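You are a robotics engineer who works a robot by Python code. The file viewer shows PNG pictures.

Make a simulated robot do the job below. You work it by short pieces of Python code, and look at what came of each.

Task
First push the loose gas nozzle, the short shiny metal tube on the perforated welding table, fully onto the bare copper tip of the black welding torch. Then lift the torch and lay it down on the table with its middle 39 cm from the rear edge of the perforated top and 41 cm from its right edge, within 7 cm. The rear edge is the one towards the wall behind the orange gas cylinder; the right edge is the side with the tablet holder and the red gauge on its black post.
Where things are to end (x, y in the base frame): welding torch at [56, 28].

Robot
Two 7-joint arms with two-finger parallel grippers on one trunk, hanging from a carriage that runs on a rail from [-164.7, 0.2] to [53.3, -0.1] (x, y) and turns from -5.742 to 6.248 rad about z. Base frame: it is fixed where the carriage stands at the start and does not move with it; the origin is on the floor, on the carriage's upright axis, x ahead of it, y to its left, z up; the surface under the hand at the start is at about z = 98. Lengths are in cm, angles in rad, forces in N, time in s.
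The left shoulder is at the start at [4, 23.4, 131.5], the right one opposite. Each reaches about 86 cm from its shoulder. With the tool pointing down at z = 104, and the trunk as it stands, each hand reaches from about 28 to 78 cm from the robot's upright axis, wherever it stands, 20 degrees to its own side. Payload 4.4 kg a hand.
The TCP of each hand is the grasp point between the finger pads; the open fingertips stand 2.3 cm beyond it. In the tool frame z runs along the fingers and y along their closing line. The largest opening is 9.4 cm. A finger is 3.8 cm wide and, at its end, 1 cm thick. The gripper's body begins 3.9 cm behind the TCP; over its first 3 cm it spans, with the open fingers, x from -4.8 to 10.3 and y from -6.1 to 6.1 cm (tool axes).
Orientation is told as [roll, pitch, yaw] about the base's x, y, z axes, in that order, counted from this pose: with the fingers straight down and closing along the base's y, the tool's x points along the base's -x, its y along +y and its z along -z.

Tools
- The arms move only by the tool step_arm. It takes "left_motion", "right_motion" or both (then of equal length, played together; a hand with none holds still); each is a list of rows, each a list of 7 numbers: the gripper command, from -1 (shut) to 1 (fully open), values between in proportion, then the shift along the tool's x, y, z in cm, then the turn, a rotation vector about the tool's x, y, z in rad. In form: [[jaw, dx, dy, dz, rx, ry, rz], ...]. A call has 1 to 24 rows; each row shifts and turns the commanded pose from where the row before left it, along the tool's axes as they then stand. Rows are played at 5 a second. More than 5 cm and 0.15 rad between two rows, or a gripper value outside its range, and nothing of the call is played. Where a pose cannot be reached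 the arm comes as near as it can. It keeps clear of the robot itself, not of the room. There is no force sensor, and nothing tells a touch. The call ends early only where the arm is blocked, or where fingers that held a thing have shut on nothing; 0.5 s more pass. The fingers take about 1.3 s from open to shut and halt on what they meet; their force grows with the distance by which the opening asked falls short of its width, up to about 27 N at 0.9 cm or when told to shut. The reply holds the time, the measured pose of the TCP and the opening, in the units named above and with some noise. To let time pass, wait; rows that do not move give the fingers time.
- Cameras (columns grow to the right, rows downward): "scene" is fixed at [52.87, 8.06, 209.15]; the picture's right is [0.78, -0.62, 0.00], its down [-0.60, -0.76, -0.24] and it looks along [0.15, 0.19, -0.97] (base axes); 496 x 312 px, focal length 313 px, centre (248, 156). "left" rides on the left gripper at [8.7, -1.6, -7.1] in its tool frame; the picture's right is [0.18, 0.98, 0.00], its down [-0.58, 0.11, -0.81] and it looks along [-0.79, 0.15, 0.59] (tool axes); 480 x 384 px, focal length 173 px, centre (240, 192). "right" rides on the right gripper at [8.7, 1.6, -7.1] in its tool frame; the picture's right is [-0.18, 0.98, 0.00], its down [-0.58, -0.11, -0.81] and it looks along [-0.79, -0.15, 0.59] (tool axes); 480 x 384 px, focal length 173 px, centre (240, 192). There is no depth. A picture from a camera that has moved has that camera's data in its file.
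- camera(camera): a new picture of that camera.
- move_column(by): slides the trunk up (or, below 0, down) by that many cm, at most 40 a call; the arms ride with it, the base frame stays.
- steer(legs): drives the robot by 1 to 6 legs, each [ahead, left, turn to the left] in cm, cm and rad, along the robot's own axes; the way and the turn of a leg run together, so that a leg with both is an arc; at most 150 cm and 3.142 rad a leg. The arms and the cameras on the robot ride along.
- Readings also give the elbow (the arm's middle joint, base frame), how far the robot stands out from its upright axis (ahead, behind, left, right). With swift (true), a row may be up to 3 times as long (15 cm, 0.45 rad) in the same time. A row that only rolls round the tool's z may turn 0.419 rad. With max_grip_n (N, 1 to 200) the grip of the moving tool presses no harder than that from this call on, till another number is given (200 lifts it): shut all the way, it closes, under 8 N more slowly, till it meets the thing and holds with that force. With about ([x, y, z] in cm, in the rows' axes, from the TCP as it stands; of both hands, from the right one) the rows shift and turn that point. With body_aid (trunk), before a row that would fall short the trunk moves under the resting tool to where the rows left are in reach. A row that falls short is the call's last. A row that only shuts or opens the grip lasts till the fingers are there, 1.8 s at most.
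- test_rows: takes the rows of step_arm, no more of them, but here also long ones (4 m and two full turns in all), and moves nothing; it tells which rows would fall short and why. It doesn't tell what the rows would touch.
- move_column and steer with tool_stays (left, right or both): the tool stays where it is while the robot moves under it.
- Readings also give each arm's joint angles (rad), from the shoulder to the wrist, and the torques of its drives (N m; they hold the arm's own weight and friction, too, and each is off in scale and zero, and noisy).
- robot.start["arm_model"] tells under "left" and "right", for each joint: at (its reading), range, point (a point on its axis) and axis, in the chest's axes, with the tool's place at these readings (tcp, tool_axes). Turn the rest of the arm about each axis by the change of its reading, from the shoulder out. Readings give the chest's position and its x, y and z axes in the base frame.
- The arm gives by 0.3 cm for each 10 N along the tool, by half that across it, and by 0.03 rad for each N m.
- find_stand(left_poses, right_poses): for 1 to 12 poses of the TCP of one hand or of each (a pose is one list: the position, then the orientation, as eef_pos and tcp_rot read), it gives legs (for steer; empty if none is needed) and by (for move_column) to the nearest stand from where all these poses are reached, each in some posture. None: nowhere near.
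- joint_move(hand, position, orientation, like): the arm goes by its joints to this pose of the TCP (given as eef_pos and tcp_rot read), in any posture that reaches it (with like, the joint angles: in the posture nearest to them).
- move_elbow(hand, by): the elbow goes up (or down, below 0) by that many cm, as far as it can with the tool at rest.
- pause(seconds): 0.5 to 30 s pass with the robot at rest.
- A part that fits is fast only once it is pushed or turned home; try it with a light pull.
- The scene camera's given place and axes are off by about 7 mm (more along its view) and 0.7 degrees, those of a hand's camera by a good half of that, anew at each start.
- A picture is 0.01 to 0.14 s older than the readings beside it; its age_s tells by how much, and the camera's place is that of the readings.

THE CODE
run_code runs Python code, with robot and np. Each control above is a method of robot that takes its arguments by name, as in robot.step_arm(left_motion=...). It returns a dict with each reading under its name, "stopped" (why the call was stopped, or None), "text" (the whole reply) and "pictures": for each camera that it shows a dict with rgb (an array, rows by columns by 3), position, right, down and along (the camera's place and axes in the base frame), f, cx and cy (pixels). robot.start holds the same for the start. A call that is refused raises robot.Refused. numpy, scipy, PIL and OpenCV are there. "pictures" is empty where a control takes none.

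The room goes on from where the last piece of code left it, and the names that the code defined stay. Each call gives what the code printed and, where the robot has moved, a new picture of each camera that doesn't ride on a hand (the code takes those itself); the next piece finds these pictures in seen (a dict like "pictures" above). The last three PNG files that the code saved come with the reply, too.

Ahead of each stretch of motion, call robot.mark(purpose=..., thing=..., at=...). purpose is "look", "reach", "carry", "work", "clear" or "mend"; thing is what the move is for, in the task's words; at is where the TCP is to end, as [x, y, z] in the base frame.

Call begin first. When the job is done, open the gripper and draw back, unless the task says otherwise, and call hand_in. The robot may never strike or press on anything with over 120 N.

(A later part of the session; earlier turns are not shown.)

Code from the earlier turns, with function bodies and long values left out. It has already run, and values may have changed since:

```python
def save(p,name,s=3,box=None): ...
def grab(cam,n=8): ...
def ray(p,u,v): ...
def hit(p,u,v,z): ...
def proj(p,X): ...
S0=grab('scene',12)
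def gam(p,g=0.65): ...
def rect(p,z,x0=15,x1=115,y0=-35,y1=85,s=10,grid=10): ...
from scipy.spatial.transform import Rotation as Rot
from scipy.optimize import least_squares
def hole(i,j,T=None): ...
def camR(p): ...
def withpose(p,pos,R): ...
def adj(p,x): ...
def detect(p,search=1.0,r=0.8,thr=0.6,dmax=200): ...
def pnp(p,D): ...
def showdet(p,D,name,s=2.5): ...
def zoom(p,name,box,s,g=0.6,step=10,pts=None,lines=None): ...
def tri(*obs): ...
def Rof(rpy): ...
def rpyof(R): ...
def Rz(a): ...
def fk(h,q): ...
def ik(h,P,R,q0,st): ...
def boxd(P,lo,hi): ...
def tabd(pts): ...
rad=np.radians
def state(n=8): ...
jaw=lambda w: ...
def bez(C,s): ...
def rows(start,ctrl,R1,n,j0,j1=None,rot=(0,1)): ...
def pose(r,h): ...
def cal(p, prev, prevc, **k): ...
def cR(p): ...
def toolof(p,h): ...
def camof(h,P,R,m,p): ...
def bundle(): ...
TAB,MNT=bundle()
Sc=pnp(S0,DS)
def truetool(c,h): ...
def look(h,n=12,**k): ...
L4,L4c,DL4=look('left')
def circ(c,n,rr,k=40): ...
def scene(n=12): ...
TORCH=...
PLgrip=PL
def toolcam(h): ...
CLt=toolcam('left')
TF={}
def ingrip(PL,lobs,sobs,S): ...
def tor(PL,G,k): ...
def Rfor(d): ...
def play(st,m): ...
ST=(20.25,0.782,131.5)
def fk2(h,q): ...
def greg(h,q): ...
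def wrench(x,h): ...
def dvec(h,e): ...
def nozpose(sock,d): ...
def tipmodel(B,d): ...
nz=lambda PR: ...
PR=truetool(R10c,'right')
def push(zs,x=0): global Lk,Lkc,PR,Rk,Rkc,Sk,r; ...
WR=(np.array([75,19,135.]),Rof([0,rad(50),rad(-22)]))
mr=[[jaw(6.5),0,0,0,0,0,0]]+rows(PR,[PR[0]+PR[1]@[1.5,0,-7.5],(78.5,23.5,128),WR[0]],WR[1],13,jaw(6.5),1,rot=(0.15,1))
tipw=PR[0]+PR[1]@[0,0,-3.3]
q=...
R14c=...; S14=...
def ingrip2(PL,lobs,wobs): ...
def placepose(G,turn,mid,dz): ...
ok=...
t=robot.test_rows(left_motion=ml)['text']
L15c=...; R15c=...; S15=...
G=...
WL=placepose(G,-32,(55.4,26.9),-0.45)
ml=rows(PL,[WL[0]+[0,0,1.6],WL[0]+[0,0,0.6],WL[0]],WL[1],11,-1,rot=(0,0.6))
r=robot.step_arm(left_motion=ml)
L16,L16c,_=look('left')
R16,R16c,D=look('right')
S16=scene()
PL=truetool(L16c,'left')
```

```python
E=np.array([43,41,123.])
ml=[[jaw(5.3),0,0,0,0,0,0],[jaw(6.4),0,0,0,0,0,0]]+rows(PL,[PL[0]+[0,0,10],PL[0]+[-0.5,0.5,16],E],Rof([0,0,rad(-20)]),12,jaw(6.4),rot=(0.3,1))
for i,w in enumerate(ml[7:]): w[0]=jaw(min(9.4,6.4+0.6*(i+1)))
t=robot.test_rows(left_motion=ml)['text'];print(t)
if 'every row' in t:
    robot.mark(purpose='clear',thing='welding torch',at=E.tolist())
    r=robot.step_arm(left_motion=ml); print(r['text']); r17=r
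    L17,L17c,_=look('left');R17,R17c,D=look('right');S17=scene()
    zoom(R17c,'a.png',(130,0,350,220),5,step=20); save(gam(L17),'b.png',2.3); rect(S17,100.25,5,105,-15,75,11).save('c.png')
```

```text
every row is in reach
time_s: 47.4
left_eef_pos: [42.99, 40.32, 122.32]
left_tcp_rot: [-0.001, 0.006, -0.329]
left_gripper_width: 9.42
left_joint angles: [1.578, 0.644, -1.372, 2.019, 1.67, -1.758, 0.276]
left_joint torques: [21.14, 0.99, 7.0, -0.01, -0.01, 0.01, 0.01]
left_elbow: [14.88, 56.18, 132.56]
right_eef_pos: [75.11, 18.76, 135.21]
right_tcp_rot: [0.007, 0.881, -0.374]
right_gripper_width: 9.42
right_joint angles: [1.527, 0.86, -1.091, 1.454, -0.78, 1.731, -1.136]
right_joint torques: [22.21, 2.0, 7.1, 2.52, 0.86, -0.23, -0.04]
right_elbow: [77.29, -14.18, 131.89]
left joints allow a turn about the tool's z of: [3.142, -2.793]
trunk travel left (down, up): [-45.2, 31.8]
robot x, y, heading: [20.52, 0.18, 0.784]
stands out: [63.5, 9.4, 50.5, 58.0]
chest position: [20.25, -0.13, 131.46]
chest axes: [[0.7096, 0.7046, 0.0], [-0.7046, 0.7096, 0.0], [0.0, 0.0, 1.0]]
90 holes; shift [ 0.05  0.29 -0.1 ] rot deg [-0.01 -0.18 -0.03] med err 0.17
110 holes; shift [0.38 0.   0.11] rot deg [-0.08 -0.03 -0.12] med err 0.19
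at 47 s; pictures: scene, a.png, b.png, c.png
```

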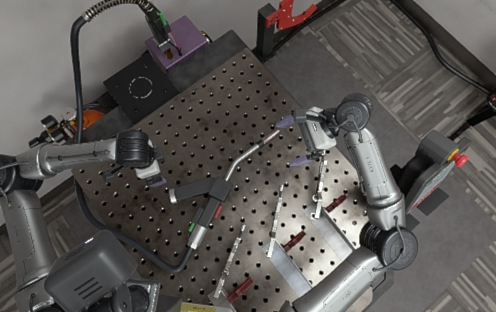

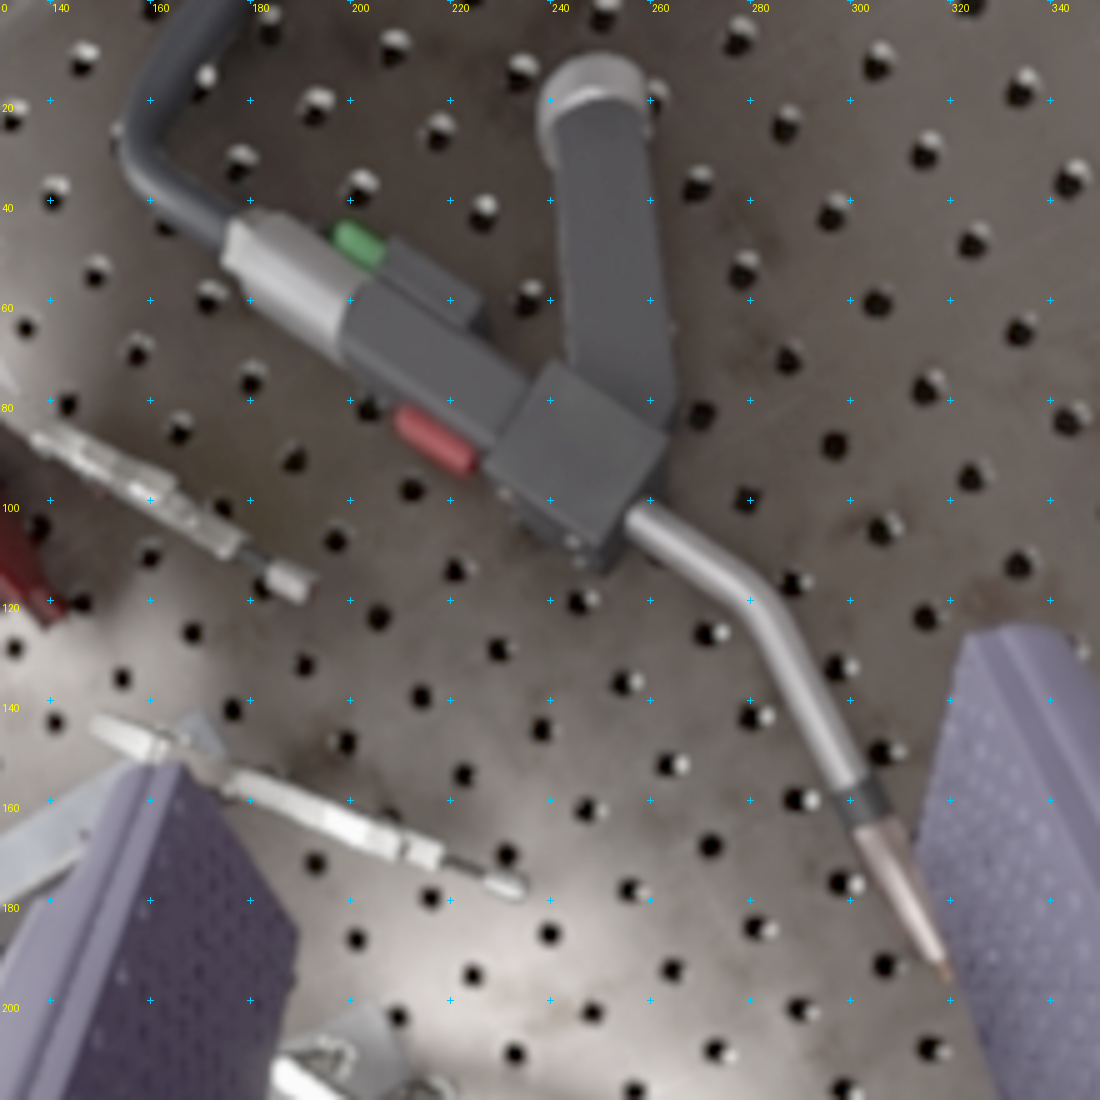

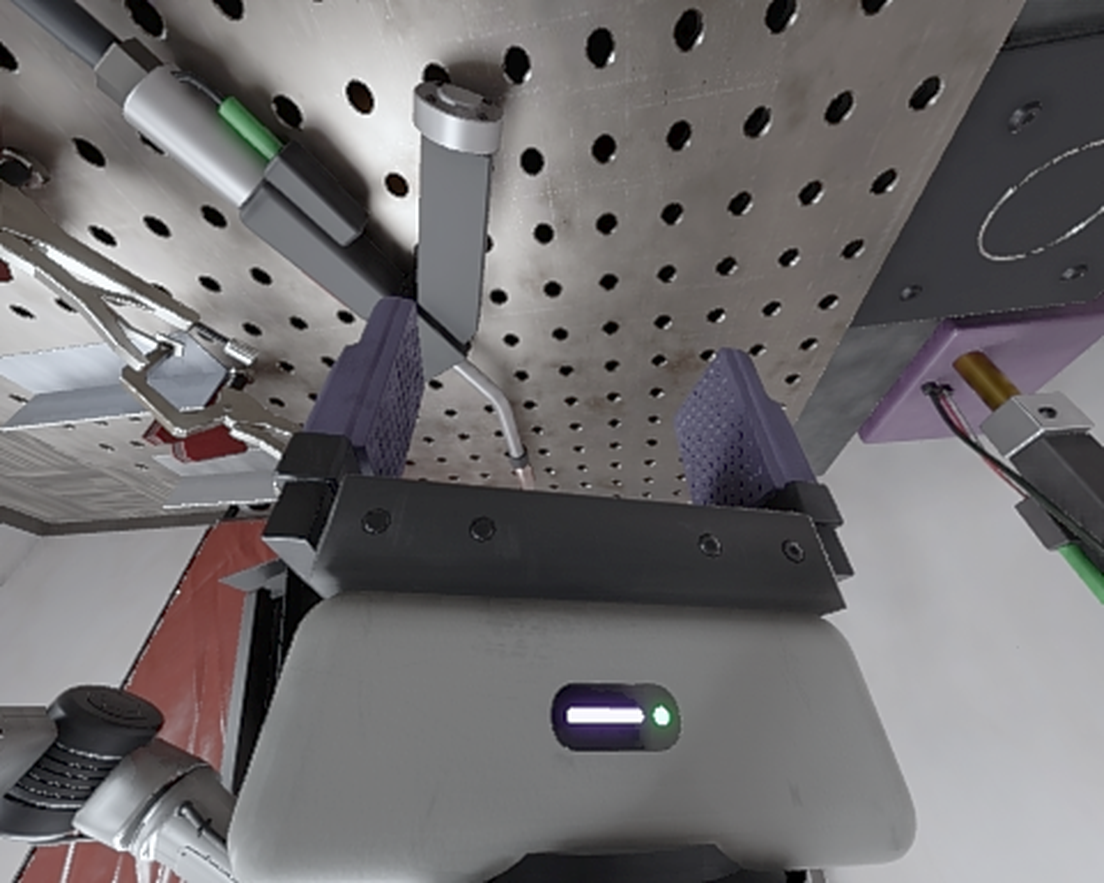

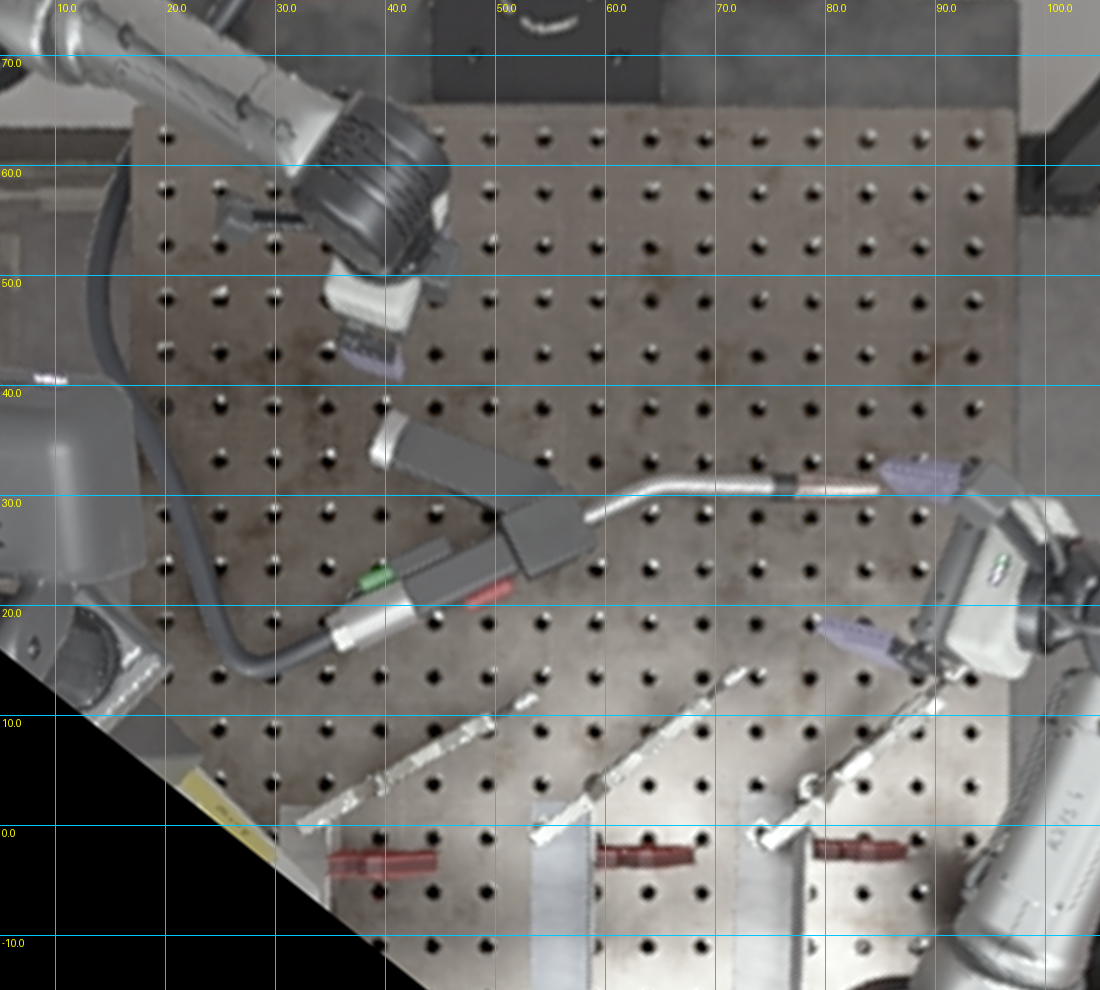

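```python
corner=hit(Sc,247,47.3,TAB[2]); print('rear right corner',corner)
P={k:hit(R17c,u,v,z) for k,(u,v,z) in dict(tip=(317.5,192.5,100.25),rear=(176.5,49.5,100.25),flange=(249,22,100.25),block=(245,90.3,102.7),collar=(304.8,165,100.25)).items()}
print(P,'collar to nozzle end',np.linalg.norm(P['tip']-P['collar']))
A=np.array(list(P.values()))[:,:2]
for n,m in (('block',P['block'][:2]),('outline',(A.min(0)+A.max(0))/2)): print(n,m,'from right, rear edge',corner[:2]-m,'off',np.linalg.norm(m-[56,28]).round(1))
save(np.vstack([gam(S0),gam(S17)]),'a.png',2)
```

```text
rear right corner [98.25 66.33 97.72]
{'tip': array([ 84.8 ,  30.28, 100.25]), 'rear': array([ 34.79,  16.5 , 100.25]), 'flange': array([ 39.95,  35.33, 100.25]), 'block': array([ 54.74,  26.39, 102.7 ]), 'collar': array([ 77.28,  30.76, 100.25])} collar to nozzle end 7.532950159876063
block [54.74 26.39] from right, rear edge [43.51 39.94] off 2.0
outline [59.8  25.91] from right, rear edge [38.46 40.42] off 4.3
at 47 s; pictures: a.png
```

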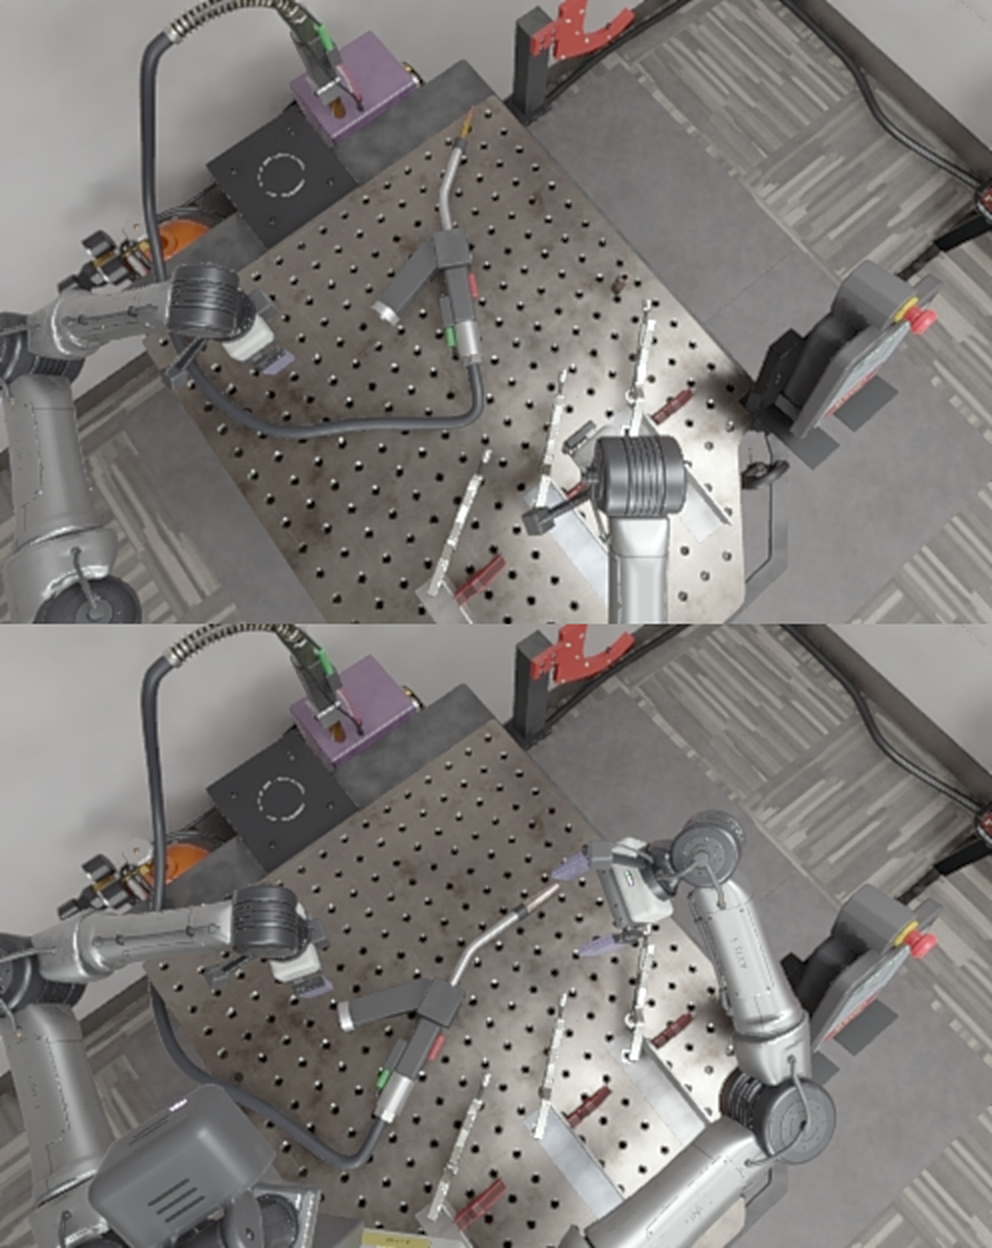

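Request:
hand_in()

```text
Handed in.
```

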